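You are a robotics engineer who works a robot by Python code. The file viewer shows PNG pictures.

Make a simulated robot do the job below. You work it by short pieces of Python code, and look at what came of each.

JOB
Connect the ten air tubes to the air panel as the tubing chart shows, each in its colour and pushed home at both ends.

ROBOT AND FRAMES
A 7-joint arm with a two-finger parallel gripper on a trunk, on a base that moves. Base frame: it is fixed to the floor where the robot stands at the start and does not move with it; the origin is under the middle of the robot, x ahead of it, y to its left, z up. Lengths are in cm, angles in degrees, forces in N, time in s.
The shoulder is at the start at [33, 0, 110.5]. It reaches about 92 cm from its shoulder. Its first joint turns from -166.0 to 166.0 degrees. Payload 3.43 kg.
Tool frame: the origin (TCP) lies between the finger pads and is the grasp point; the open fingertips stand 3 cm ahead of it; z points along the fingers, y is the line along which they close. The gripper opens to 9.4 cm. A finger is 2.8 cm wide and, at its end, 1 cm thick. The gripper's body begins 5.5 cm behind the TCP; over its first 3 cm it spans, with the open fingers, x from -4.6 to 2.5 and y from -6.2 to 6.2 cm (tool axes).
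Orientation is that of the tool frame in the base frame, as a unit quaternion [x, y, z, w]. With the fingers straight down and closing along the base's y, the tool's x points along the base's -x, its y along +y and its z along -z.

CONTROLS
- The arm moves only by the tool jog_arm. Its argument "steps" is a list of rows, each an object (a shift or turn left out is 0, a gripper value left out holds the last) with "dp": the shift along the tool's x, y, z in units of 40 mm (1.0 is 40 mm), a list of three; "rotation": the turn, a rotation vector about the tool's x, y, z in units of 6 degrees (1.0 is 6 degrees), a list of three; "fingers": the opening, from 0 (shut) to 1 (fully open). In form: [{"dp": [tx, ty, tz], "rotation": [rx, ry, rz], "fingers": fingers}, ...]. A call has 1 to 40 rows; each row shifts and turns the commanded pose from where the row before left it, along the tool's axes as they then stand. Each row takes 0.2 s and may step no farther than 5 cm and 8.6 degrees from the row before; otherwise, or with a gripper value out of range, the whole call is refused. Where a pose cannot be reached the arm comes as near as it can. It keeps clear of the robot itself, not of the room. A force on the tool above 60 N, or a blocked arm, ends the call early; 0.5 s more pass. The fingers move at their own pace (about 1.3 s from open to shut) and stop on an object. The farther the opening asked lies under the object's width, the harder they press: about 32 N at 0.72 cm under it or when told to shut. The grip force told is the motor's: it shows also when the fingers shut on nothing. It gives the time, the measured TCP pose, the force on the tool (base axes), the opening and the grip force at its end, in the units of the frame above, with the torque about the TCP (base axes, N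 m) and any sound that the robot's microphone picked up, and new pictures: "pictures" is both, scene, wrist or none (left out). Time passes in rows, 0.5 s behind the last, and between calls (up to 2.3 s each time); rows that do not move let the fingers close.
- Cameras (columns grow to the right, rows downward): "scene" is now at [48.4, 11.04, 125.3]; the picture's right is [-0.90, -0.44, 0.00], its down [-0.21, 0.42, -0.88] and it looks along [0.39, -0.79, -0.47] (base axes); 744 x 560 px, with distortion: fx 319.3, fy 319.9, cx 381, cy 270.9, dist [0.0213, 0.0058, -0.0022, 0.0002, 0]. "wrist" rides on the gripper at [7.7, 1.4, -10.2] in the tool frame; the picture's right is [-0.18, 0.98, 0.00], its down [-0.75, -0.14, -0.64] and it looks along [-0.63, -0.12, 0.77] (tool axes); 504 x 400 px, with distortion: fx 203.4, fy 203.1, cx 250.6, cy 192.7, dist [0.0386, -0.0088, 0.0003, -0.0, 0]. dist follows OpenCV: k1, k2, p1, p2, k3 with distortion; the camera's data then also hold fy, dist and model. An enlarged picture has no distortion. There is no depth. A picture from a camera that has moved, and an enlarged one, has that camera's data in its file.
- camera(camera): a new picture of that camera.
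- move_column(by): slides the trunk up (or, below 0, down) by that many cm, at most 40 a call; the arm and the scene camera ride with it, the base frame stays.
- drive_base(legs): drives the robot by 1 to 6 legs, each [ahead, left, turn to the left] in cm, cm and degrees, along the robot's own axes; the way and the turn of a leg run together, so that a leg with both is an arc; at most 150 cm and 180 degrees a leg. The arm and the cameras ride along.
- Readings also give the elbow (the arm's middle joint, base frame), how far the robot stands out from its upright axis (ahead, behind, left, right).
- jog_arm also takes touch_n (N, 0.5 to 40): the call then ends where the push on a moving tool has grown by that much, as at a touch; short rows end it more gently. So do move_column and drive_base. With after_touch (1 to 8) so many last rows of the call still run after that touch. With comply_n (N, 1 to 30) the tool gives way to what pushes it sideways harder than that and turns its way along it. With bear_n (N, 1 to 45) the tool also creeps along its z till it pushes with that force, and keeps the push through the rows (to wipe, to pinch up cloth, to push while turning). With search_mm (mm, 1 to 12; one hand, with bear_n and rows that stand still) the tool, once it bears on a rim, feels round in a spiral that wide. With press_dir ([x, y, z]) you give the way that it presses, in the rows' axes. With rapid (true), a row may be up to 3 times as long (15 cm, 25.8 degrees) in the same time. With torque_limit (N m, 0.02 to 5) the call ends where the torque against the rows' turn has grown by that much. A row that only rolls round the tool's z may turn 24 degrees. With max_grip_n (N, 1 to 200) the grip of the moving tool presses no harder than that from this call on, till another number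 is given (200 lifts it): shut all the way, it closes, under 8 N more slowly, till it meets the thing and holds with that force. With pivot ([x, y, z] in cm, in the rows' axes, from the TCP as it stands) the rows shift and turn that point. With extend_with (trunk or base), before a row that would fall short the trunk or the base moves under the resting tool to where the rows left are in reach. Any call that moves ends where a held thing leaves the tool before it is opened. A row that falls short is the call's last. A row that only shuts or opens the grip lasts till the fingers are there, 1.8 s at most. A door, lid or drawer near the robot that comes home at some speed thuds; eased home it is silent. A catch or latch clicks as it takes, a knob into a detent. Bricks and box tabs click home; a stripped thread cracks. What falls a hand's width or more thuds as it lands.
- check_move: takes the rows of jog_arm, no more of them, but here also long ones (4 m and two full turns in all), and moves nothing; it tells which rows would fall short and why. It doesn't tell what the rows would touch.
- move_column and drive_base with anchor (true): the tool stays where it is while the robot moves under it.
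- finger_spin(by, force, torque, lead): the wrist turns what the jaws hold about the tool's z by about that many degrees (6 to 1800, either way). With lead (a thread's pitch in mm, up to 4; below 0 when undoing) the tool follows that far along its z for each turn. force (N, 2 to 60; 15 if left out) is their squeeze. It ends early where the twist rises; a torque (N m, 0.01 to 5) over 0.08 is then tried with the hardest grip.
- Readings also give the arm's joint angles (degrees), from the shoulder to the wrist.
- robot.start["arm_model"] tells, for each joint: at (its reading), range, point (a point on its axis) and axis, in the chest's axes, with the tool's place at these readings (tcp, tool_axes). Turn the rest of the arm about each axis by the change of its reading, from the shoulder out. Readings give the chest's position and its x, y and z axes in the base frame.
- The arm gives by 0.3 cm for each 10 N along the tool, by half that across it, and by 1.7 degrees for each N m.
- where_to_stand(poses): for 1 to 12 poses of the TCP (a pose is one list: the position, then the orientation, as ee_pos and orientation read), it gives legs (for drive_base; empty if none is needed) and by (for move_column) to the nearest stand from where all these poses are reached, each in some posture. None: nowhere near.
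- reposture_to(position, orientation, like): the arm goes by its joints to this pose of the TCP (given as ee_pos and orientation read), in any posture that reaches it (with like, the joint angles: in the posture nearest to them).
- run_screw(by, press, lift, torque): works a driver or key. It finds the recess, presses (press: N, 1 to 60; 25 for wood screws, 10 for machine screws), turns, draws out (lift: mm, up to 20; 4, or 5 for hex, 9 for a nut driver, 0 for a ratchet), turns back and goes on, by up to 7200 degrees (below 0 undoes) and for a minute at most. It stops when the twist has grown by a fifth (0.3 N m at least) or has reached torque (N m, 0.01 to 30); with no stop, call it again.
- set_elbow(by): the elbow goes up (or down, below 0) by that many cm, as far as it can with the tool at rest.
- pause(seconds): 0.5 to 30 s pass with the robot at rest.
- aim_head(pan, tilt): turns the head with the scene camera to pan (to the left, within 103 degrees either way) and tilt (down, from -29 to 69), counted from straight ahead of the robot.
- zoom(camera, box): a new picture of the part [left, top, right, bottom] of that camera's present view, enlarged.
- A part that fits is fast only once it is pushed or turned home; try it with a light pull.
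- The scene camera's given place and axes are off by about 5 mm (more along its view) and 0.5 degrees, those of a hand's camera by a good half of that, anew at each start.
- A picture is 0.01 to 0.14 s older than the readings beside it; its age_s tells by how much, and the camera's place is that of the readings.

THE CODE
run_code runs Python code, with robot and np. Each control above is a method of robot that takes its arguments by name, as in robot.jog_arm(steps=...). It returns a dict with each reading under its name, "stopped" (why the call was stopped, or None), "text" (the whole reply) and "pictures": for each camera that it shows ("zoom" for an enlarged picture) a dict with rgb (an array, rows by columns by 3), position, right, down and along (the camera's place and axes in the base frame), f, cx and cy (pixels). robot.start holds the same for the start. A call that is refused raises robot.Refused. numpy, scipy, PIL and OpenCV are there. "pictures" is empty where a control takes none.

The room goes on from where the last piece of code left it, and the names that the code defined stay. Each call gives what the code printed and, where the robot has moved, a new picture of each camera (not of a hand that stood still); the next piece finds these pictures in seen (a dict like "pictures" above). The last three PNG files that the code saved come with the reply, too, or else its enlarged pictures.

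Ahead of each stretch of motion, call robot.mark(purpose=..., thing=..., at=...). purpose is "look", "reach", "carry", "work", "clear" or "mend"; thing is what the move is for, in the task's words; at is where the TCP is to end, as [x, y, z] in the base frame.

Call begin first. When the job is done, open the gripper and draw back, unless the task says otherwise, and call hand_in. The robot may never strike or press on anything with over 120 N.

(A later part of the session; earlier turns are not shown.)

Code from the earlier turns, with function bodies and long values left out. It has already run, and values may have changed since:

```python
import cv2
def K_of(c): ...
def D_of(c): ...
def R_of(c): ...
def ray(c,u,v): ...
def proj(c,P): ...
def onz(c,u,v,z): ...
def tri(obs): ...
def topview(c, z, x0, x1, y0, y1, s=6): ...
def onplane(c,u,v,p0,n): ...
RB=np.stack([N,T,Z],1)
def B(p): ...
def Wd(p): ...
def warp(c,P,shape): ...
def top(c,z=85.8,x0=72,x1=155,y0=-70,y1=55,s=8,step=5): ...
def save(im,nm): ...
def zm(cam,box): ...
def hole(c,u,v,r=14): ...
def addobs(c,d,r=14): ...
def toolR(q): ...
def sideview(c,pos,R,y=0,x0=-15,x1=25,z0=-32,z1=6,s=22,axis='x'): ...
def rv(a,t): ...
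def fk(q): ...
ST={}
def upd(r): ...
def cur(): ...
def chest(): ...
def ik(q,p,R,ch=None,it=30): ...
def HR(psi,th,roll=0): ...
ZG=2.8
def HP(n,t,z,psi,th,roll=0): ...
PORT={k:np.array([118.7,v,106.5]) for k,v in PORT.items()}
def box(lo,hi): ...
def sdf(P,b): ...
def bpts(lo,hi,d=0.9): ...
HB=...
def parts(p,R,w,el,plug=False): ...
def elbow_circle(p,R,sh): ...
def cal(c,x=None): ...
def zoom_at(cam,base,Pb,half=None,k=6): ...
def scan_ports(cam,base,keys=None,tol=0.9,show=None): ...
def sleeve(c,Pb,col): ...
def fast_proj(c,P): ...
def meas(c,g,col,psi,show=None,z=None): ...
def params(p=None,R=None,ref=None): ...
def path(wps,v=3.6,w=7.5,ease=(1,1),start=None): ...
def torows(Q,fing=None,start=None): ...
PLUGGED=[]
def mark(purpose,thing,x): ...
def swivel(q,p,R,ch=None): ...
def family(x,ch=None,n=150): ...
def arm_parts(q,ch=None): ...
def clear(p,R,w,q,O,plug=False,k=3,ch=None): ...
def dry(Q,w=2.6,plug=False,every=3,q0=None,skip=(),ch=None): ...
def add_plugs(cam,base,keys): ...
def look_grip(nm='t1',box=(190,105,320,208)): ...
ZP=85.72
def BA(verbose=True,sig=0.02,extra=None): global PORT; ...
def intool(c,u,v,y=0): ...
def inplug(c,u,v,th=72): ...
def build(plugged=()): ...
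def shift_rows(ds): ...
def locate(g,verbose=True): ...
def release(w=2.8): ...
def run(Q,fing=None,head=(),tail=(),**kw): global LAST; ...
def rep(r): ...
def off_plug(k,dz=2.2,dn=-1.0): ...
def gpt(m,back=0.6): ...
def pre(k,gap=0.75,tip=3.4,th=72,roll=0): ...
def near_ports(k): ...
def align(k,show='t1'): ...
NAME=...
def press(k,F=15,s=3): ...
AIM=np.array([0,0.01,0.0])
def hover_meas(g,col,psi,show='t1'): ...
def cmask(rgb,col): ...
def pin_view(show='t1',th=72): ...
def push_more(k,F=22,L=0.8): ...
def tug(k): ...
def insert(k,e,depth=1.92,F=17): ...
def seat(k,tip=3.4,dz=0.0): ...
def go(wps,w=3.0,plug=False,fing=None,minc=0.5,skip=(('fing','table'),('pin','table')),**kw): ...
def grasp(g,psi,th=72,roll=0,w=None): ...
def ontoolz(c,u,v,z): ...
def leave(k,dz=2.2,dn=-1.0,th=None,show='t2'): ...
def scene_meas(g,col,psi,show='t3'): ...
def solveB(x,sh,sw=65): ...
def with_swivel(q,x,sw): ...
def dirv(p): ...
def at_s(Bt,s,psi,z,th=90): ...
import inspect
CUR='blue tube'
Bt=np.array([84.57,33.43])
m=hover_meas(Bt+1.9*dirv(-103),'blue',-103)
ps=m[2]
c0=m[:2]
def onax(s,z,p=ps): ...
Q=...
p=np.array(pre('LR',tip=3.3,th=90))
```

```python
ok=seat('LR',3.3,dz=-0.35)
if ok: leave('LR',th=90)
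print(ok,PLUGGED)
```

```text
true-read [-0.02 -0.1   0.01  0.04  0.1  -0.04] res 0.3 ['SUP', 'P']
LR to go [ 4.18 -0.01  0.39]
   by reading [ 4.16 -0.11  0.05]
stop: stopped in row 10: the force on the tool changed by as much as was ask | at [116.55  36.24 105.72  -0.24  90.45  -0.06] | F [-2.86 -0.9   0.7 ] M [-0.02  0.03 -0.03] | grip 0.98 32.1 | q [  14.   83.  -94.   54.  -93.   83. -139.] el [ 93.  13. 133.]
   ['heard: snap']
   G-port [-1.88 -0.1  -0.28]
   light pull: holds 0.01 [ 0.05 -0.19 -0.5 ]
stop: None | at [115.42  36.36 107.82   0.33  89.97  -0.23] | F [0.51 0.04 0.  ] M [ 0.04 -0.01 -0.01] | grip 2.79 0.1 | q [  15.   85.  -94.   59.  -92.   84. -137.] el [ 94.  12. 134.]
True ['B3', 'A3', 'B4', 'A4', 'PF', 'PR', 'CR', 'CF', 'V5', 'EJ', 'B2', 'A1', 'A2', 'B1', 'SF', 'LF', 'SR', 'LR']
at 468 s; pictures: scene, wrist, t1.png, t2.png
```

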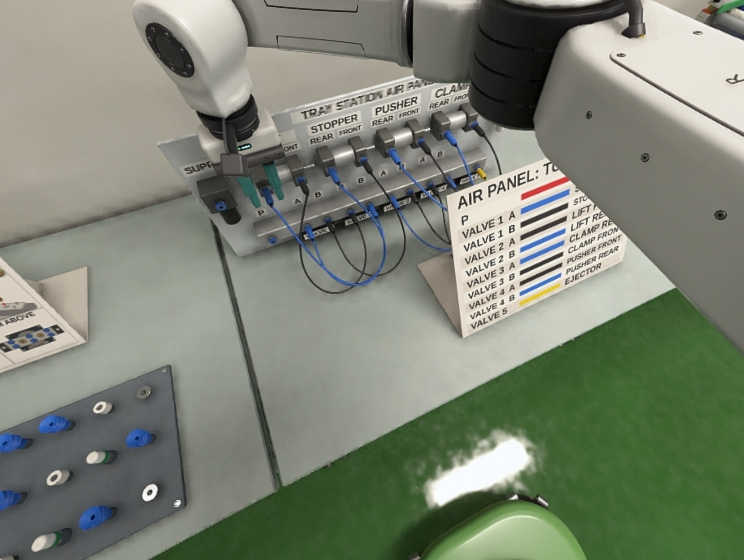

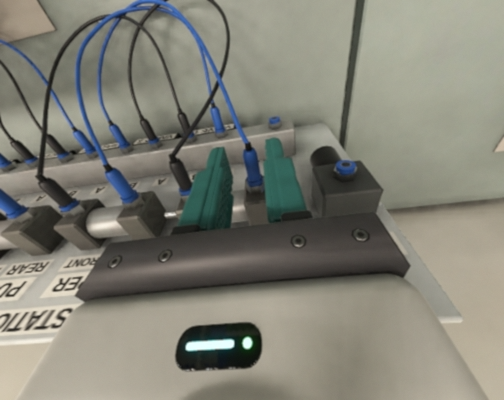

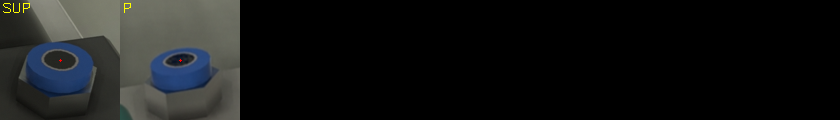

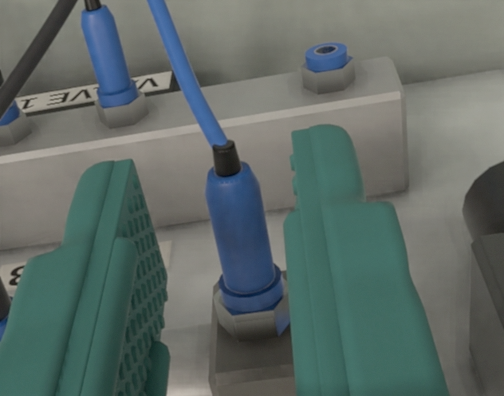

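```python
print({k:ST[k] for k in ST if k not in('pictures','text')})
Sc=robot.camera(camera='scene')['pictures']['scene']
dt=30
wps=[(112,36,114,-3,88),(100,18,124,-40,80),(90,-48+dt,122,-120,74),(88,-50+dt,100,-165,72),(88,-50+dt,86,-170,72),(88,-50+dt,100,-165,72),(88,-48+dt,134,-100,72),(90,-27+dt,134,-25,72)]
Q=path(wps,v=10,w=22);q=ST['joint angles']
for x in Q:
    p,R=HP(*x);q,e,el=ik(q,p,R);print(x.round(0),q.round(0),np.round(e,1),el.round(0))
print(robot.check_move(steps=torows(Q))['text'])
```

```text
{'ee_pos': array([120.94,   4.2 , 110.62]), 'orientation': array([ 0.13,  0.99, -0.  ,  0.  ]), 'joint angles': array([  15.4,   85.3,  -93.8,   58.7,  -92.3,   84.5, -136.8]), 'elbow': array([ 93.49, -13.46, 134.34]), 'chest position': array([ 59.65,   2.34, 137.78]), 'chest axes': array([[ 0.96, -0.27, -0.  ],
       [ 0.27,  0.96,  0.  ],
       [ 0.  ,  0.  ,  1.  ]]), 'grip_width': array(2.79), 'finger_force': array(0.1), 'contact_force': array([ 0.5, -0.1,  0. ]), 'moment': array([ 0.04, -0.02, -0.01]), 'time_s': array(467.8), 'robot x, y, heading': array([ 27.56,  11.09, -15.4 ])}
[113.  36. 112.  -1.  89.  -0.] [  19.   89.  -92.   67.  -91.   87. -130.] 0.0 [ 93.  10. 137.]
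[108.  33. 119. -11.  85.   0.] [  29.   95.  -89.   87.  -89.   90. -111.] 0.0 [ 91.   4. 141.]
[103.  25. 123. -26.  82.   0.] [ 42. 100. -85. 101. -87.  92. -94.] 0.0 [ 87.  -3. 144.]
[ 99.  16. 124. -43.  80.   0.] [ 56. 102. -83. 111. -87.  94. -81.] 0.0 [ 80. -10. 146.]
[ 96.   7. 124. -61.  78.   0.] [ 69. 102. -83. 114. -87.  95. -74.] 0.0 [ 73. -14. 146.]
[ 94.  -3. 124. -78.  77.   0.] [ 81. 102. -84. 112. -89.  96. -71.] 0.0 [ 66. -17. 146.]
[ 92. -12. 123. -98.  75.   0.] [ 88. 102. -86. 104. -91.  97. -67.] 0.0 [ 62. -18. 146.]
[  90.  -18.  122. -119.   74.    0.] [ 90. 102. -89.  95. -92.  99. -56.] 0.0 [ 61. -18. 145.]
[  89.  -19.  116. -141.   73.    0.] [ 88.  97. -95.  91. -94.  99. -38.] 0.0 [ 62. -19. 142.]
[  88.  -20.  107. -158.   72.    0.] [  87.   88. -101.   84.  -98.   95.  -24.] 0.0 [ 63. -19. 136.]
[  88.  -20.   97. -166.   72.    0.] [  85.   80. -106.   76. -102.   89.  -19.] 0.0 [ 64. -18. 130.]
[  88.  -20.   87. -170.   72.    0.] [  81.   71. -109.   64. -107.   82.  -20.] 0.0 [ 66. -15. 124.]
[  88.  -20.   95. -167.   72.    0.] [  84.   78. -107.   73. -104.   88.  -19.] 0.0 [ 64. -17. 129.]
[  88.  -20.  104. -162.   72.    0.] [  86.   86. -102.   82.  -99.   94.  -21.] 0.0 [ 63. -18. 135.]
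[  88.  -20.  114. -150.   72.    0.] [ 88.  95. -97.  89. -94.  99. -30.] 0.0 [ 62. -19. 141.]
[  88.  -19.  124. -134.   72.    0.] [ 91. 104. -90.  92. -89. 102. -45.] 0.0 [ 60. -18. 147.]
[  88.  -19.  132. -113.   72.    0.] [ 94. 110. -82.  94. -86. 104. -67.] 0.0 [ 58. -17. 151.]
[ 88. -17. 134. -92.  72.   0.] [ 97. 110. -76. 100. -86. 101. -85.] 0.0 [ 56. -16. 151.]
[ 88. -13. 134. -70.  72.   0.] [ 98. 108. -72. 108. -85.  98. -98.] 0.0 [ 55. -17. 151.]
[ 89.  -6. 134. -49.  72.   0.] [  96.  107.  -68.  116.  -82.   96. -108.] 0.0 [ 57. -17. 150.]
[ 90.   0. 134. -33.  72.   0.] [  92.  106.  -65.  121.  -80.   95. -114.] 0.0 [ 59. -17. 150.]
[ 90.   3. 134. -25.  72.   0.] [  89.  106.  -64.  123.  -78.   94. -117.] 0.0 [ 61. -17. 150.]
every row is in reach
at 468 s; pictures: scene, wrist
```

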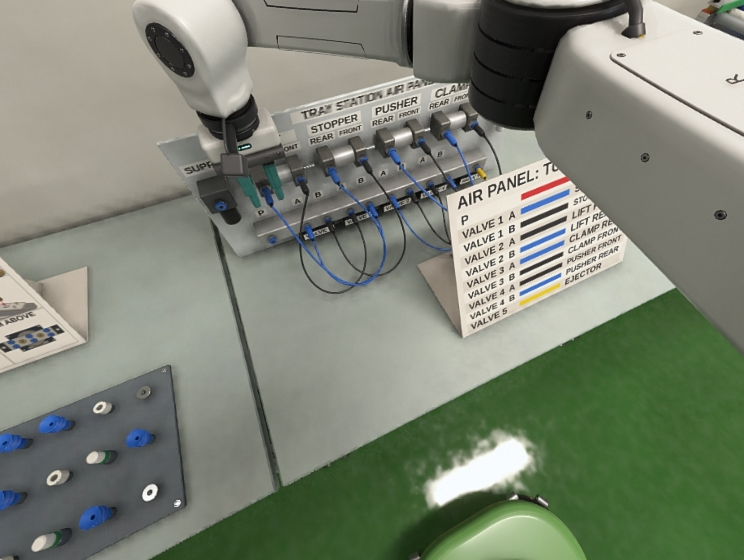

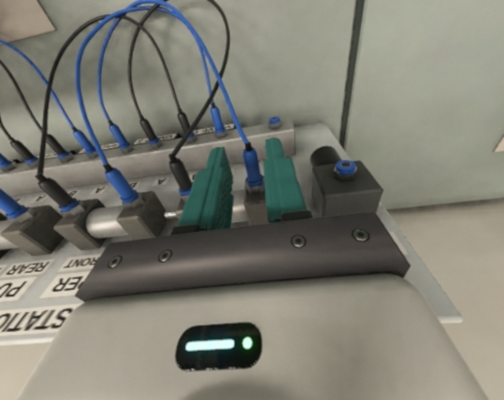

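```python
CUR='red tube'
mark('reach',CUR,(88,-50,85.65,-170,72))
r=go([(112,36,114,-3,88),(100,18,123,-40,80),(92,-8,121,-100,75),(89,-19,112+4,-150,72)],w=2.8,v=4.2,rot=8)
if r:
    r=upd(robot.drive_base(legs=[[0,-30,0]]));print(r['stopped'],chest()[0],params(),ST['robot x, y, heading'])
```

```text
rows 23 tight [(2.8, 'fing', 'plugLR', 0), (3.5, 'fing', 'fLR', 0), (3.6, 'fing', 'cyl', 0), (4.3, 'fing', 'plugLF', 0)] q [ 87.  97. -96.  88. -92. 100. -30.] every row is in reach
stop: None | at [  88.93  -18.95  116.34 -150.17   71.78    0.15] | F [0.01 0.73 0.4 ] M [ 0.01 -0.02  0.  ] | grip 2.79 0.1 | q [ 87. 100. -98.  89. -89.  98. -29.] el [ 63. -18. 144.]
None [ 56.99 -12.   137.68] [  88.8   -49.04  116.31 -150.06   71.78    0.13] [ 19.5  -18.01 -15.4 ]
at 475 s; pictures: scene, wrist
```

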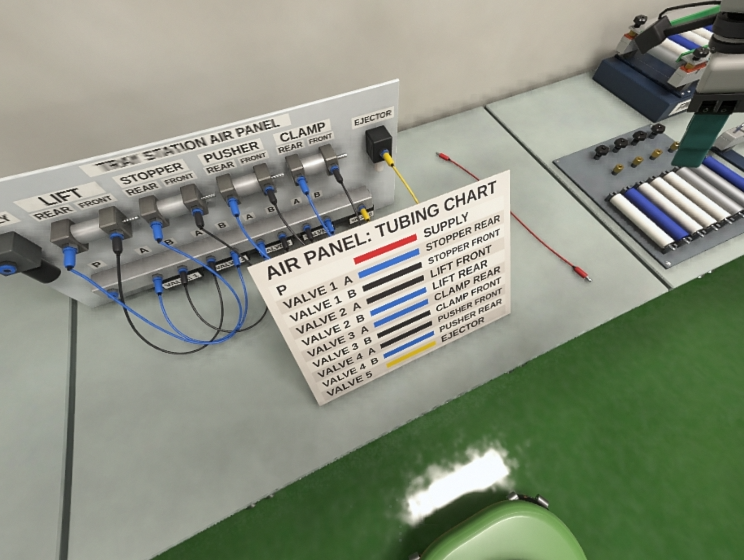

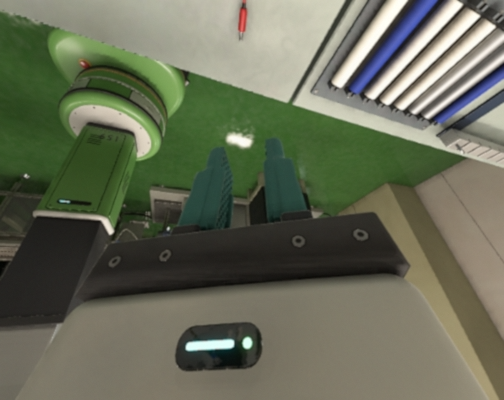

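```python
m=scene_meas((87.4,-50.3),'red',-170,show='t2')
Sc=robot.camera(camera='scene')['pictures']['scene']
save(top(cal(Sc),ZP,72,145,-75,-15,s=10,step=5),'t3')
```

```text
scene plug [  87.4   -50.13 -169.1     2.89    1.48]
at 475 s; pictures: t2.png, t3.png
```

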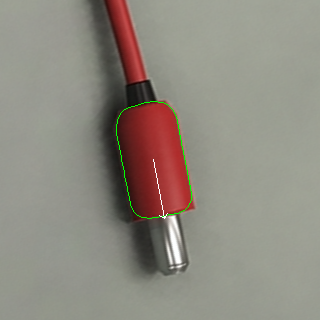

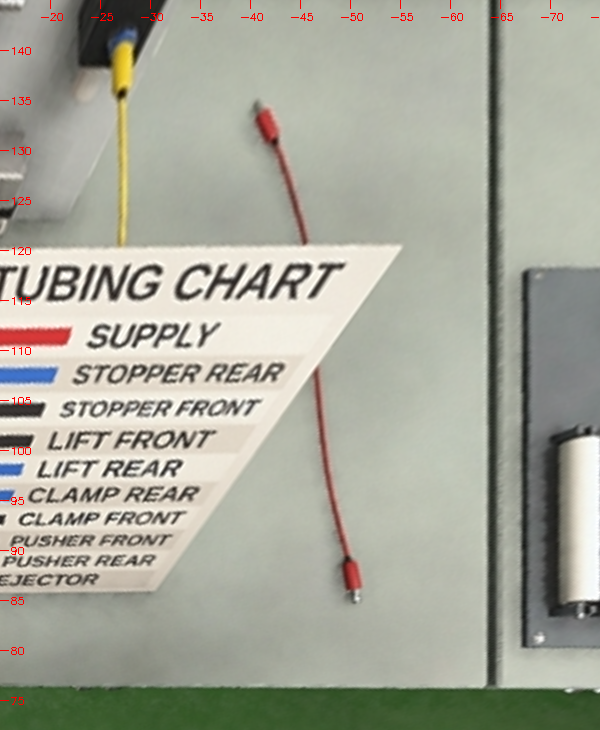

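```python
g=gpt(m,0.5);psi=m[2]
mark('reach',CUR,(*g,85.65,psi,72))
r=go([(88.2,-49.8,100,-165,72),(*g,89.3,psi,72)],w=2.8)
if r: m=hover_meas(g,'red',psi);print(g)
```

```text
rows 10 tight [] q [  81.   75. -112.   67. -102.   81.  -18.] every row is in reach
stop: None | at [  87.98  -50.11   89.22 -169.15   72.15   -0.08] | F [-0.56 -0.98  0.3 ] M [-0.01  0.01  0.02] | grip 2.79 0.0 | q [  81.   75. -113.   67. -102.   81.  -19.] el [ 66. -46. 127.]
plug [  87.11  -50.25 -169.59    3.14    1.09]
[ 87.89 -50.03]
at 479 s; pictures: scene, wrist, t1.png
```

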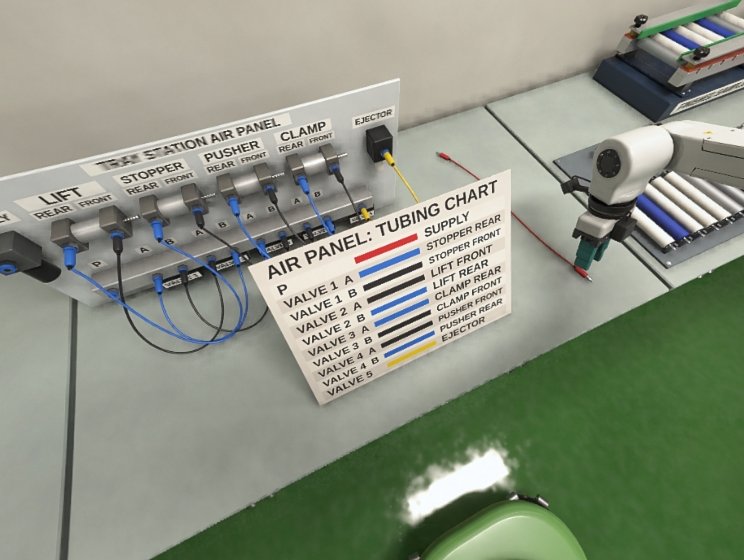

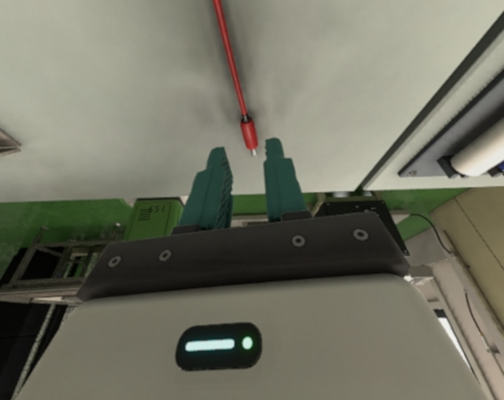

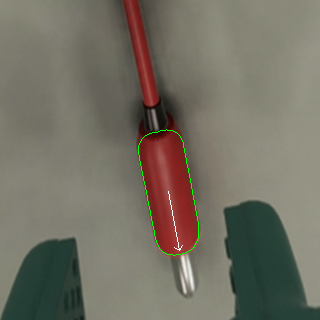

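```python
r=grasp(gpt(m,0.8),m[2],th=72)
look_grip()
```

```text
stop: None | at [  87.88  -50.05   85.64 -169.72   71.79    0.02] | F [-0.53 -1.08  2.1 ] M [0.02 0.03 0.02] | grip 1.0 31.8 | q [  79.   72. -114.   62. -103.   78.  -20.] el [ 67. -46. 125.]
   ['mean force: [0.05, 0.21, 1.37]', 'a touch in row 6; it went on from row 7']
at 483 s; pictures: scene, wrist, t1.png
```

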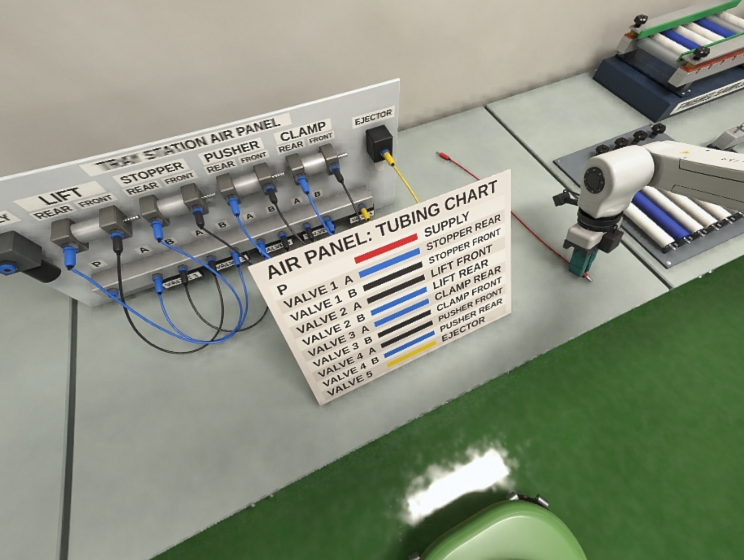

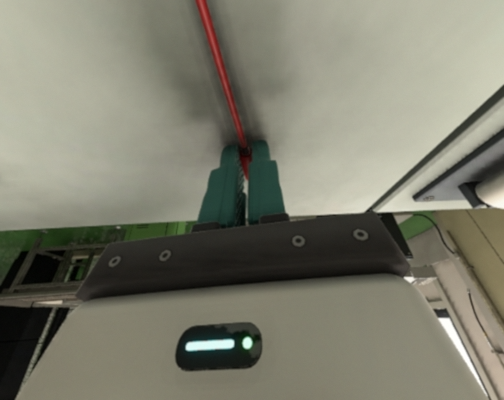

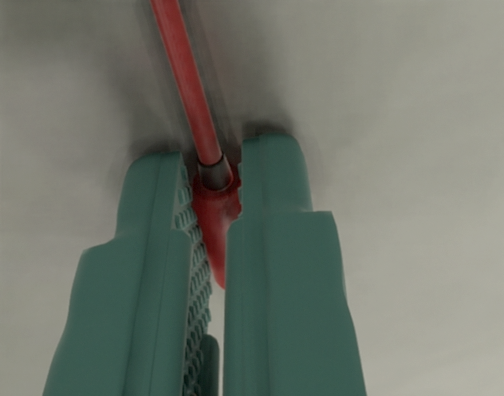

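```python
mark('carry',CUR+' to '+NAME['P'],pre('P',tip=3.55,roll=-25))
r=go([(88.5,-50,95,-169,72),(91,-50.5,113,-155,72),(91,-50.5,126,-120,72),(89,-49.5,133,-75,72),(87,-46,137,-22,72)],w=1.0,plug=72,v=3.0,rot=6.0)
Sc=robot.camera(camera='scene')['pictures']['scene']
```

```text
rows 34 tight [] q [ 107.  103.  -66.  103.  -78.   93. -158.] every row is in reach
stop: None | at [ 86.78 -45.92 136.97 -21.82  71.58   0.15] | F [ 0.72 -0.73 -0.6 ] M [-0.01 -0.01 -0.02] | grip 1.0 31.9 | q [ 108.  103.  -66.  103.  -78.   93. -158.] el [ 49. -47. 147.]
at 490 s; pictures: scene, wrist
```

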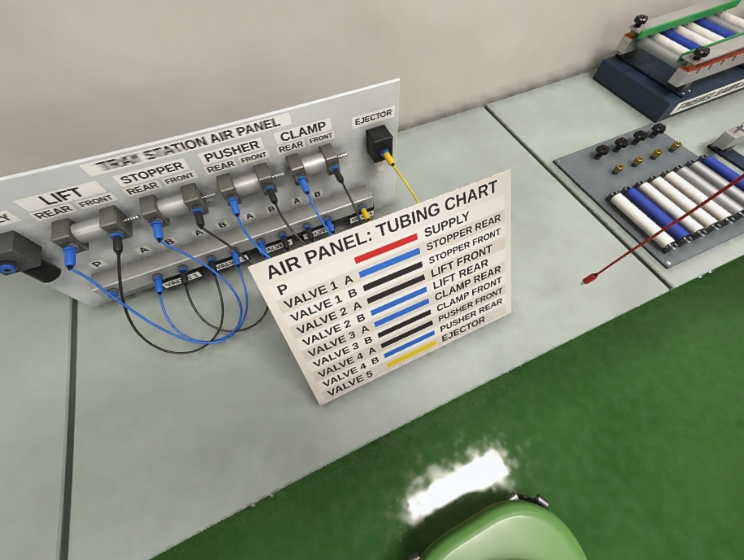

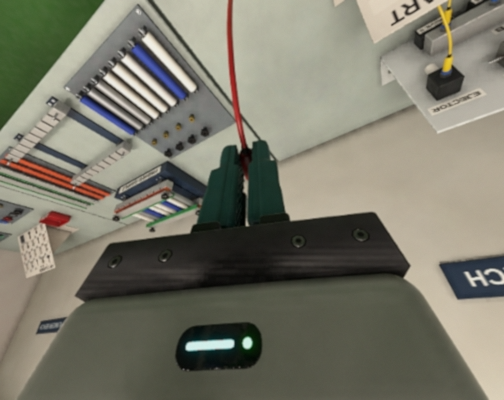

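```python
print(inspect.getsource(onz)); 
for i in range(4):
    Sc=robot.camera(camera='scene')['pictures']['scene'];im=Sc['rgb'].astype(int)
    mk=(im[...,0]>im[...,1]+35)&(im[...,0]>im[...,2]+30);mk[:235]=0;mk[:,:520]=0
    ys,xs=np.nonzero(mk);k=np.argmin(xs);uv=(xs[k],ys[k])
    print(uv,[B(onz(cal(Sc),uv,z)).round(1) for z in(91,93,95)])
```

```text
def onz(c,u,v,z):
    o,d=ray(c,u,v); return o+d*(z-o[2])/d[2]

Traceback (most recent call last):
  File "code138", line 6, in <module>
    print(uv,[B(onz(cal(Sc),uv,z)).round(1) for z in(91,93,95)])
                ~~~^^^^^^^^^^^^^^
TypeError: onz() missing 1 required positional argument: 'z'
at 493 s; pictures: none, as the robot has not moved
```

```python
for i in range(4):
    Sc=robot.camera(camera='scene')['pictures']['scene'];im=Sc['rgb'].astype(int)
    mk=(im[...,0]>im[...,1]+35)&(im[...,0]>im[...,2]+30);mk[:235]=0;mk[:,:520]=0
    ys,xs=np.nonzero(mk);k=np.argmin(xs);uv=(xs[k],ys[k])
    print(uv,[B(onz(cal(Sc),*uv,z)).round(1) for z in(91,93,95)])
```

```text
(np.int64(590), np.int64(285)) [array([ 83.1, -45. ,  91. ]), array([ 82.8, -43.2,  93. ]), array([ 82.5, -41.5,  95. ])]
(np.int64(590), np.int64(285)) [array([ 83.1, -45. ,  91. ]), array([ 82.8, -43.2,  93. ]), array([ 82.5, -41.5,  95. ])]
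(np.int64(590), np.int64(285)) [array([ 83.1, -45. ,  91. ]), array([ 82.8, -43.2,  93. ]), array([ 82.5, -41.5,  95. ])]
(np.int64(590), np.int64(285)) [array([ 83.1, -45. ,  91. ]), array([ 82.8, -43.2,  93. ]), array([ 82.5, -41.5,  95. ])]
at 493 s; pictures: none, as the robot has not moved
```

```python
mark('carry',CUR+' to '+NAME['P'],pre('P',tip=3.55,roll=-25))
r=upd(robot.drive_base(legs=[[0,45,0]]));print(r['stopped'],chest()[0],params(),ST['robot x, y, heading'])
Sc=r['pictures']['scene']
g=scan_ports('scene',Sc,['P','SUP'],tol=1.5,show='t1');print(g)
```

```text
None [ 56.98  32.78 137.51] [ 86.86  -1.18 137.   -21.92  71.73   0.24] [ 31.75  24.99 -15.4 ]
[('P', {'position': array([ 84.87,  27.84, 147.72]), 'right': array([-0.65, -0.76,  0.  ]), 'down': array([-0.66,  0.56, -0.5 ]), 'along': array([ 0.38, -0.32, -0.87]), 'f': 1919.5, 'cx': 629.8, 'cy': 601.0, 'age_s': 0.029, 'rgb': array([[[112, 113, 105],
        [117, 118, 111],
        [135, 137, 131],
        ...,
        [ 95,  94,  91],
        [ 94,  93,  91],
        [ 96,  95,  94]],

       [[108, 110, 103],
        [114, 116, 109],
        [127, 128, 122],
        ...,
        [ 92,  91,  87],
        [ 88,  87,  85],
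        [ 91,  90,  88]],

       [[105, 108, 100],
        [109, 111, 104],
        [121, 123, 116],
        ...,
        [ 92,  91,  88],
        [ 91,  89,  86],
        [ 93,  92,  89]],

       ...,

       [[133, 137, 126],
        [134, 138, 126],
        [133, 137, 125],
        ...,
        [110, 113, 105],
        [110, 113, 105],
        [111, 114, 105]],

       [[133, 138, 127],
        [132, 137, 125],
        [134, 139, 127],
        ...,
        [114, 117, 108],
        [115, 118, 109],
        [114, 119, 108]],

       [[133, 138, 127],
        [134, 138, 127],
        [134, 138, 127],
        ...,
        [114, 117, 108],
        [115, 119, 108],
        [114, 120, 109]]], shape=(564, 744, 3), dtype=uint8)}, np.float64(376.43677222380006), np.float64(283.15766117580233)), ('SUP', {'position': array([ 84.85,  27.79, 147.72]), 'right': array([-0.65, -0.76,  0.  ]), 'down': array([-0.66,  0.56, -0.5 ]), 'along': array([ 0.38, -0.32, -0.87]), 'f': 1925.7, 'cx': 833.9, 'cy': 825.3, 'age_s': 0.029, 'rgb': array([[[139, 135, 121],
        [142, 137, 125],
        [139, 136, 123],
        ...,
        [ 83,  79,  72],
        [ 84,  81,  73],
        [ 84,  81,  72]],

       [[140, 136, 123],
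        [141, 137, 123],
        [140, 136, 123],
        ...,
        [ 86,  82,  75],
        [ 86,  83,  75],
        [ 85,  83,  74]],

       [[141, 137, 123],
        [141, 136, 123],
        [140, 136, 123],
        ...,
        [ 83,  79,  72],
        [ 84,  81,  73],
        [ 81,  78,  70]],

       ...,

       [[125, 129, 117],
        [125, 129, 117],
        [124, 128, 116],
        ...,
        [ 98,  99,  94],
        [ 97,  99,  94],
        [ 97,  99,  94]],

       [[126, 129, 117],
        [124, 127, 116],
        [123, 127, 116],
        ...,
        [ 98, 100,  94],
        [100, 102,  96],
        [ 98, 100,  95]],

       [[126, 129, 117],
        [124, 128, 115],
        [125, 129, 117],
        ...,
        [102, 104,  98],
        [102, 103,  97],
        [ 99, 100,  95]]], shape=(564, 744, 3), dtype=uint8)}, np.float64(370.1438093243998), np.float64(281.8468732551647))]
at 496 s; pictures: scene, wrist, t1.png
```

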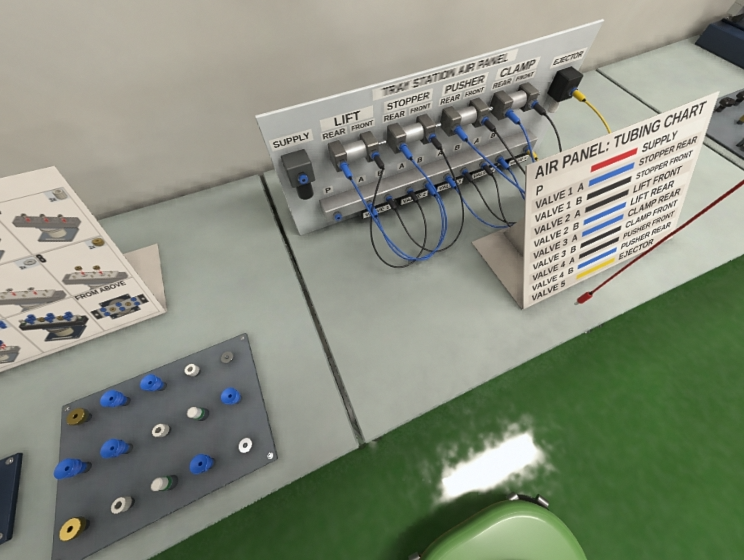

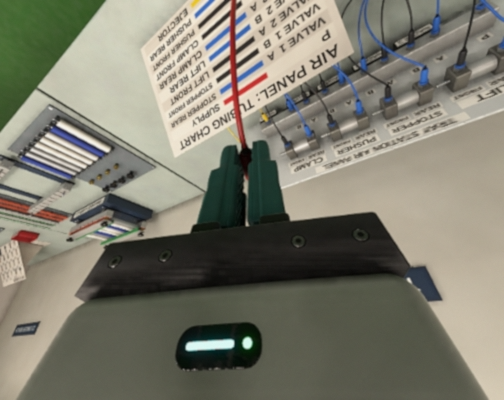

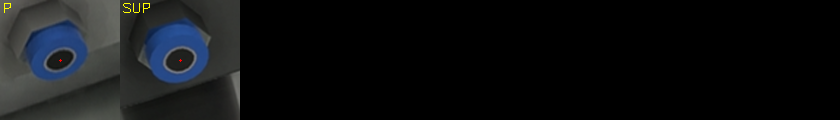

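```python
for k,c,u,v in g:
    o,d=ray(cal(c),u,v);o=B(o);d=RB.T@d;P=o+d*(PORT[k][0]-o[0])/d[0];print(k,(P-PORT[k]).round(2))
O=build(PLUGGED);print(O['fSUP'][0],O['fSUP'][2]);print({k:(v.min(0),v.max(0)) for k,v in HB.items()},ZG,AIM)
c=zoom_at('scene',Sc,[119,42,100],k=5);save(c['rgb'],'t2')
p=pre('P',tip=3.55,roll=-25)
wps=[(88.5,12,135.5,-12,72,0),(91.5,22,130,-3,72,0),(95,34,118,0,72,-8),(101,42,105,0,72,-20),(109,41,96,0,72,-25),p]
go(wps,w=1.0,plug=72,v=3.0,test=True)
for x in (p,(116.4,39.14,93,0,72,-25)):
    pp,R=HP(*x);q,e,el=ik(ST['joint angles'],pp,R);print(clear(pp,R,2.8,q,O,False,k=6))
    Bx=HB['box']@R.T+pp;print(Bx[np.argsort(-Bx[:,0])[:6]].round(1))
```

```text
P [ 0.   -0.01 -0.06]
SUP [ 0.    0.   -0.06]
[119.21  44.13 106.  ] [0.75 0.8  0.8 ]
{'body': (array([ -2.6,  -4.9, -10.8]), array([ 2.6,  4.9, -5.5])), 'box': (array([ -4.6,  -2.6, -10. ]), array([-2.5,  2.6, -5.6])), 'cam': (array([  3.  ,  -0.31, -14.6 ]), array([10.93,  3.43, -9.09]))} 2.8 [0.   0.01 0.  ]
rows 28 tight [(1.1, 'pin', 'fP', 27), (2.3, 'pin', 'manifold', 27), (2.7, 'body', 'plugLR', 27), (2.9, 'fing', 'fP', 27)] q [  17.   84. -119.   72. -117.   74. -117.] every row is in reach
NOT RUN
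[(2.7, 'body', 'plugLR'), (2.9, 'fing', 'fP'), (3.5, 'box', 'fSUP'), (3.7, 'box', 'cyl'), (4.1, 'fing', 'manifold'), (4.7, 'box', 'plugLR')]
[[115.9  40.8 102.6]
 [115.9  41.6 102.3]
 [115.9  43.1 101.5]
 [115.9  42.3 101.9]
 [115.9  43.9 101.2]
 [115.9  44.7 100.8]]
[(0.7, 'fing', 'fP'), (1.4, 'box', 'fSUP'), (1.5, 'box', 'cyl'), (1.8, 'fing', 'manifold'), (2.3, 'body', 'plugLR'), (3.2, 'body', 'fLR')]
[[118.2  40.8 102.6]
 [118.2  41.5 102.3]
 [118.2  43.1 101.5]
 [118.2  42.3 101.9]
 [118.2  43.9 101.2]
 [118.2  44.7 100.8]]
at 500 s; pictures: scene, wrist, t2.png
```

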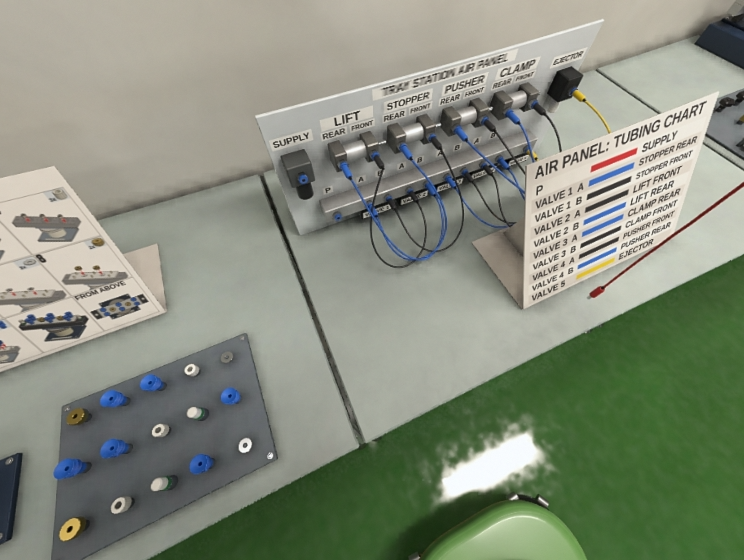

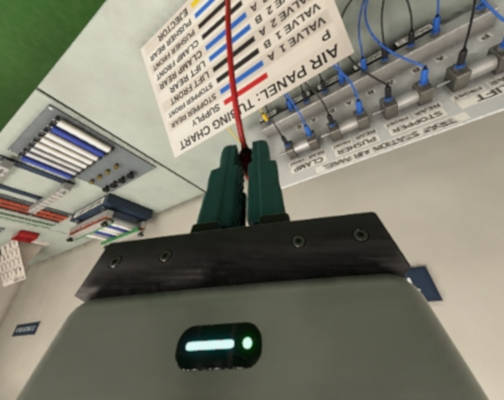

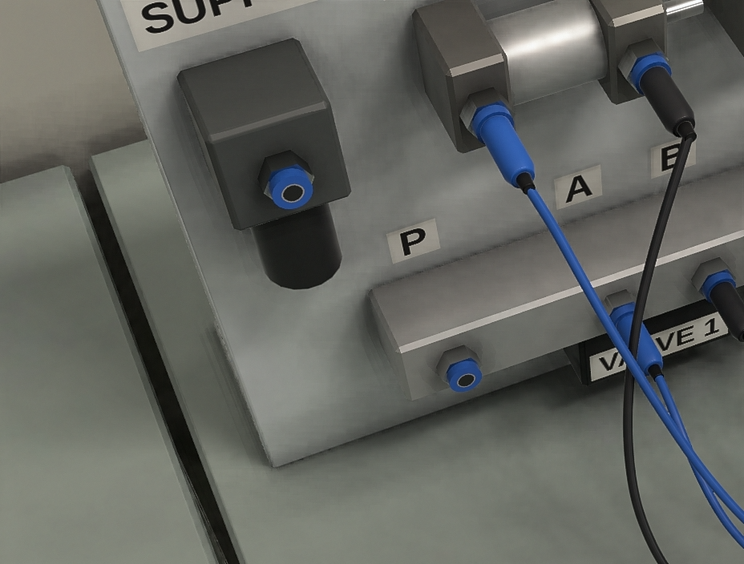

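```python
mark('carry',CUR+' to '+NAME['P'],p)
wps=[(89,12,135.5,-12,72,0),(93,22,130,-3,72,0),(96.5,35,118,0,72,-8),(102,43,105,0,72,-20),(109.5,41.2,96,0,72,-25),p]
r=go(wps,w=1.0,plug=72,v=3.0)
```

```text
rows 28 tight [(1.1, 'pin', 'fP', 27), (2.3, 'pin', 'manifold', 27), (2.7, 'body', 'plugLR', 27), (2.9, 'fing', 'fP', 27)] q [  17.   84. -119.   72. -117.   73. -117.] every row is in reach
stop: None | at [114.1   39.04  92.78   0.06  72.06 -25.08] | F [-0.3   0.33 -0.3 ] M [0.01 0.01 0.02] | grip 1.0 31.7 | q [  18.   85. -119.   73. -116.   74. -117.] el [ 93.  25. 131.]
at 506 s; pictures: scene, wrist
```

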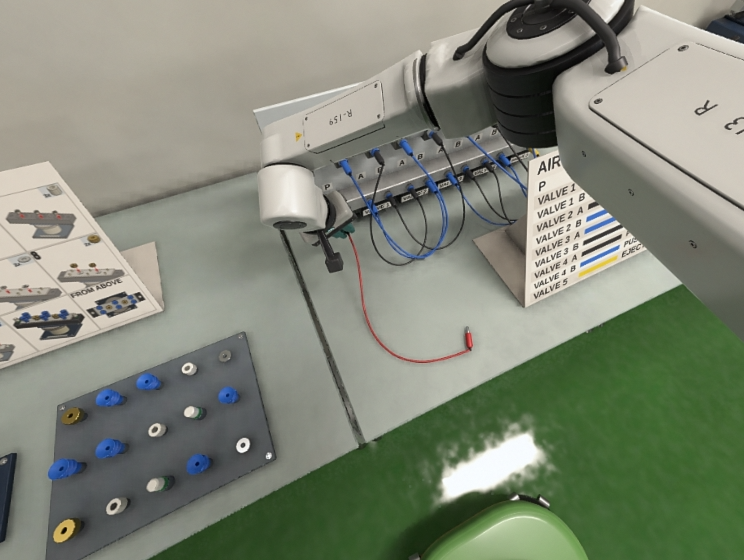

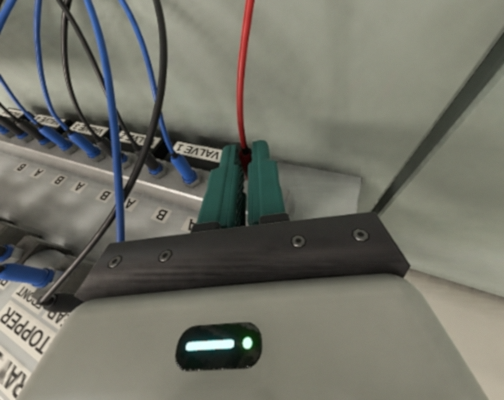

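```python
Wc=robot.camera(camera='wrist')['pictures']['wrist']
c=zoom_at('wrist',Wc,PORT['A1']+[-1,-1.5,0],k=5);im=c['rgb'].copy()
for k in('A1','B1'):
    for dn in(0,-3.3):
        u,v=proj(cal(c),Wd(PORT[k]+[dn,0,0]))[0];cv2.circle(im,(int(round(u)),int(round(v))),2,(255,255,0),-1)
    for dn,rad in((0,0.72),(-1.5,0.6)):
        for a in np.linspace(0,2*np.pi,24,endpoint=False):
            u,v=proj(cal(c),Wd(PORT[k]+[dn,rad*np.cos(a),rad*np.sin(a)]))[0];cv2.circle(im,(int(round(u)),int(round(v))),1,(255,0,0),-1)
save(cv2.resize(im,None,fx=2,fy=2,interpolation=cv2.INTER_CUBIC),'t1');look_grip('t2')
print(PORT['P']+AIM-params()[:3])
```

```text
[4.34 0.11 0.22]
at 506 s; pictures: t1.png, t2.png
```

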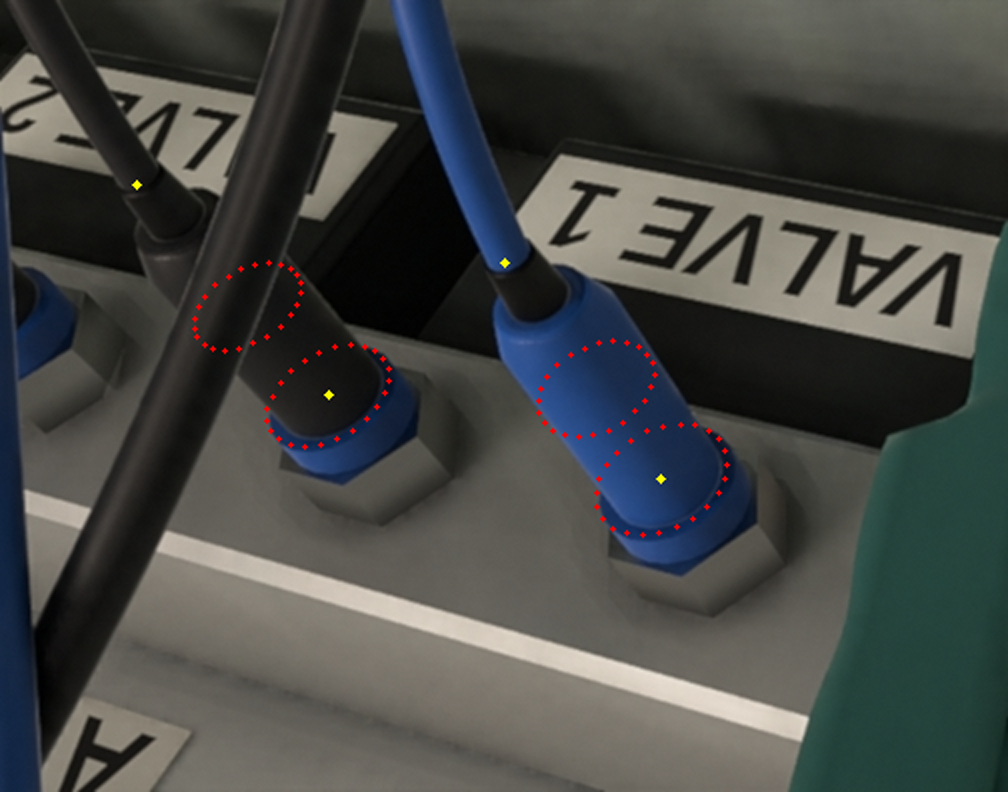

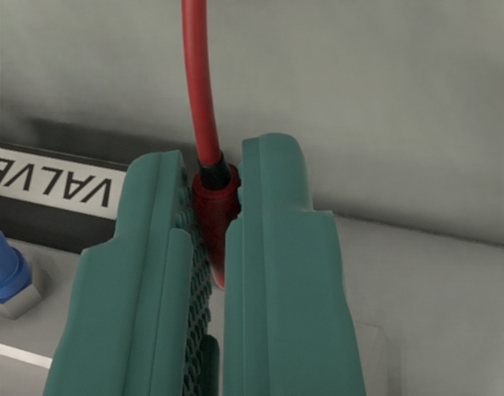

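```python
e=PORT['P']+AIM-params()[:3];e[1:]*=0.7
ok=insert('P',e,depth=3.55-1.48)
if ok: ok=tug('P')
if ok: leave('P',dz=2.2,dn=-1.6)
print(ok,PLUGGED)
```

```text
stop: stopped in row 11: the force on the tool changed by as much as was ask | at [116.4   39.13  93.04   0.25  72.55 -25.29] | F [-4.2   0.18  2.  ] M [-0.02  0.09 -0.03] | grip 1.0 31.7 | q [  16.   84. -118.   66. -115.   73. -121.] el [ 93.  26. 131.]
   ['heard: snap']
   G-port [-2.04 -0.01  0.05]
   light pull: holds -0.01 [ 0.17  0.15 -1.6 ]
stop: None | at [114.71  40.06  95.04   0.06  72.16 -25.21] | F [0.08 0.85 0.2 ] M [ 0.01 -0.02 -0.03] | grip 2.78 0.0 | q [  17.   87. -118.   73. -114.   75. -117.] el [ 93.  25. 133.]
True ['B3', 'A3', 'B4', 'A4', 'PF', 'PR', 'CR', 'CF', 'V5', 'EJ', 'B2', 'A1', 'A2', 'B1', 'SF', 'LF', 'SR', 'LR', 'P']
at 512 s; pictures: scene, wrist, t2.png
```

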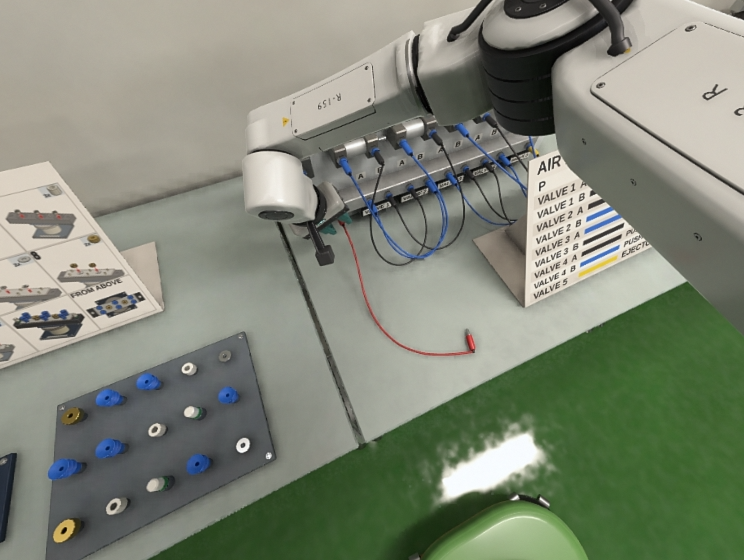

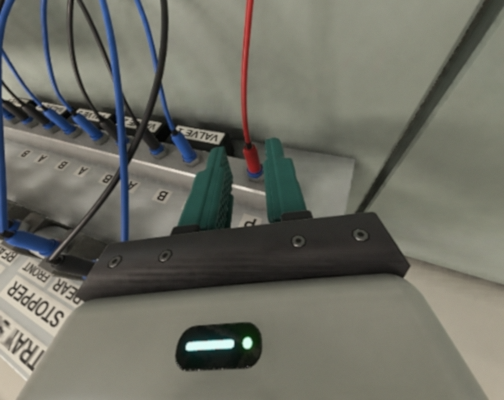

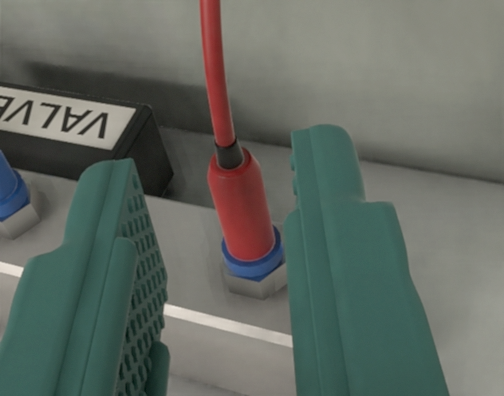

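```python
Sc=robot.camera(camera='scene')['pictures']['scene']
g=B(onz(cal(Sc),470,341,ZP));print(g)
m=scene_meas(g,'red',-10,show='t2')
c=zoom_at('scene',Sc,[86,30,ZP],k=3.5)
save(top(cal(c),ZP,75,99,18,44,s=28,step=2),'t3')
```

```text
[84.11 25.6  85.72]
scene plug [ 83.89  25.62 -18.06   2.95   1.16]
at 512 s; pictures: t2.png, t3.png
```

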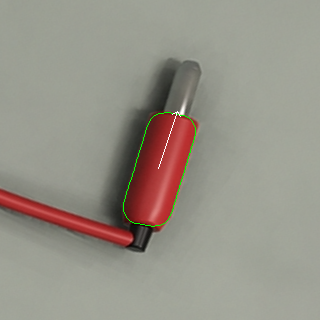

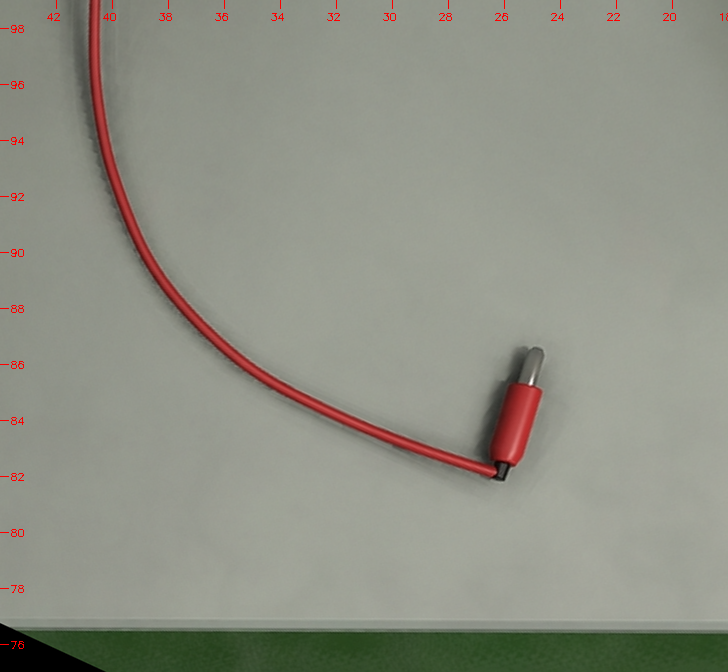

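```python
CUR='red tube'
Bt=np.array([81.95,26.17]);psi=-16.7
x=at_s(Bt,2.8,psi,88.3)
mark('reach',CUR,at_s(Bt,2.8,psi,85.47))
r=go([(106,43,99,0,75,-20),(93,39,99.5,-6,83,-8),(86,28.5,94,-15,89,-1),x],w=2.2,fing={4:2.2})
if r: m=hover_meas(np.array(x[:2])-dirv(psi),'red',psi)
print(np.array(x[:2])-dirv(psi))
```

```text
rows 14 tight [(2.8, 'fing', 'plugP', 0), (3.1, 'box', 'fSUP', 0), (3.3, 'body', 'plugLR', 0), (4.2, 'box', 'cyl', 0)] q [  67.   84. -130.  117. -117.   58. -103.] every row is in reach
stop: None | at [ 84.57  25.37  88.04 -16.55  89.81   0.17] | F [0.  0.  0.7] M [ 0.03 -0.   -0.01] | grip 2.22 0.2 | q [  66.   83. -132.  116. -118.   57. -102.] el [ 74.   1. 131.]
plug [ 83.89  25.56 -17.5    3.     1.1 ]
[83.67 25.65]
at 515 s; pictures: scene, wrist, t1.png
```

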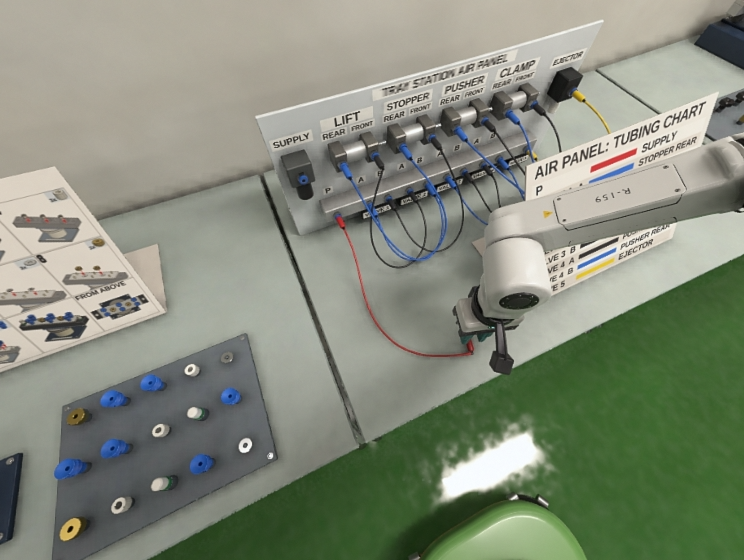

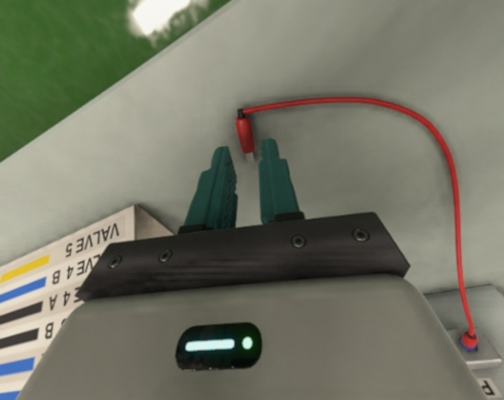

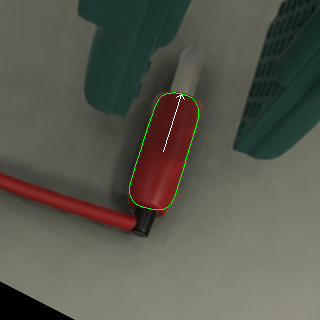

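```python
Bt=np.array([81.9,26.15])
mark('reach',CUR,at_s(Bt,2.8,-52,85.47))
Q=np.array([at_s(Bt,2.8,-17,z) for z in(87.1,86.2,85.65,85.5)]+[at_s(Bt,2.8,ps,85.47) for ps in np.linspace(-21,-52,6)])
dry(Q,every=0)
r=run(Q,touch_n=8)
m=hover_meas(Bt+1.9*dirv(-42),'red',-42);print(Bt+1.9*dirv(-42))
```

```text
n 10 tight: [(0.1, 'fing', 'table', 4), (8.2, 'fore', 'chart', 9), (8.6, 'body', 'table', 4)]
stop: None | at [ 83.76  23.9   85.48 -52.48  89.97   0.16] | F [0.8  0.12 0.  ] M [-0.    0.01  0.05] | grip 2.22 0.1 | q [  74.   76. -130.  114. -122.   62.  -75.] el [ 69.  -0. 126.]
plug [ 83.07  25.09 -39.     2.98   1.09]
[83.31 24.88]
at 518 s; pictures: scene, wrist, t1.png
```

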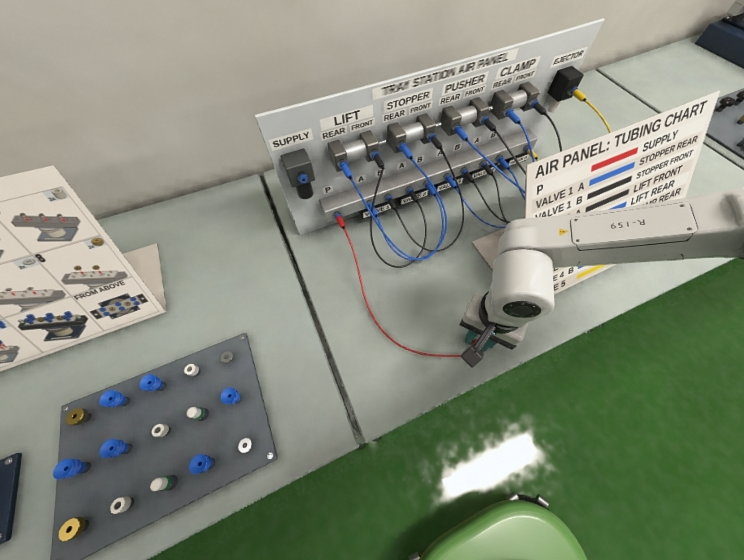

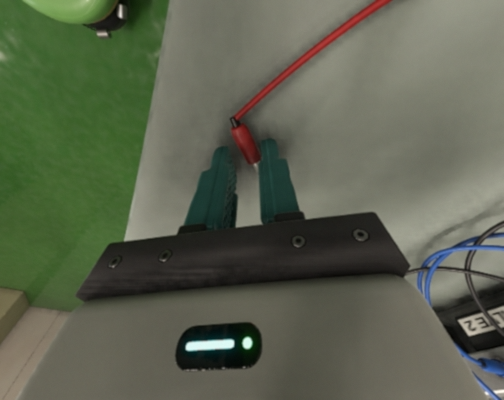

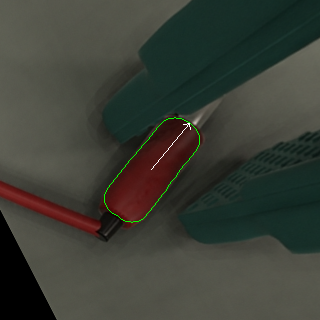

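```python
ps=m[2];c0=m[:2]
def onax(s,z,p=None): return (*(c0+s*dirv(ps)),z,ps if p is None else p,90,0)
Q=np.array([onax(0.9,85.5,-46),onax(0.2,85.5,-41),onax(-0.35,85.5),onax(-0.55,85.5),onax(-0.55,85.35),onax(-0.55,85.2),onax(-0.55,85.05)])
mark('reach',CUR,onax(-0.55,85.35))
r=run(Q,tail=[{'fingers':0.0},{},{}],touch_n=3,after_touch=3)
if ST['finger_force']<25: r=upd(robot.jog_arm(steps=[{'fingers':0.0}]));rep(r)
look_grip()
```

```text
stop: None | at [ 82.65  25.33  85.29 -38.66  89.9   -0.2 ] | F [0.4  0.42 1.5 ] M [ 0.06  0.03 -0.05] | grip 0.98 31.7 | q [  71.   76. -132.  115. -124.   61.  -83.] el [ 71.   0. 127.]
   ['mean force: [0.43, 0.24, 0.88]', 'a touch in row 7; it went on from row 8']
at 522 s; pictures: scene, wrist, t1.png
```

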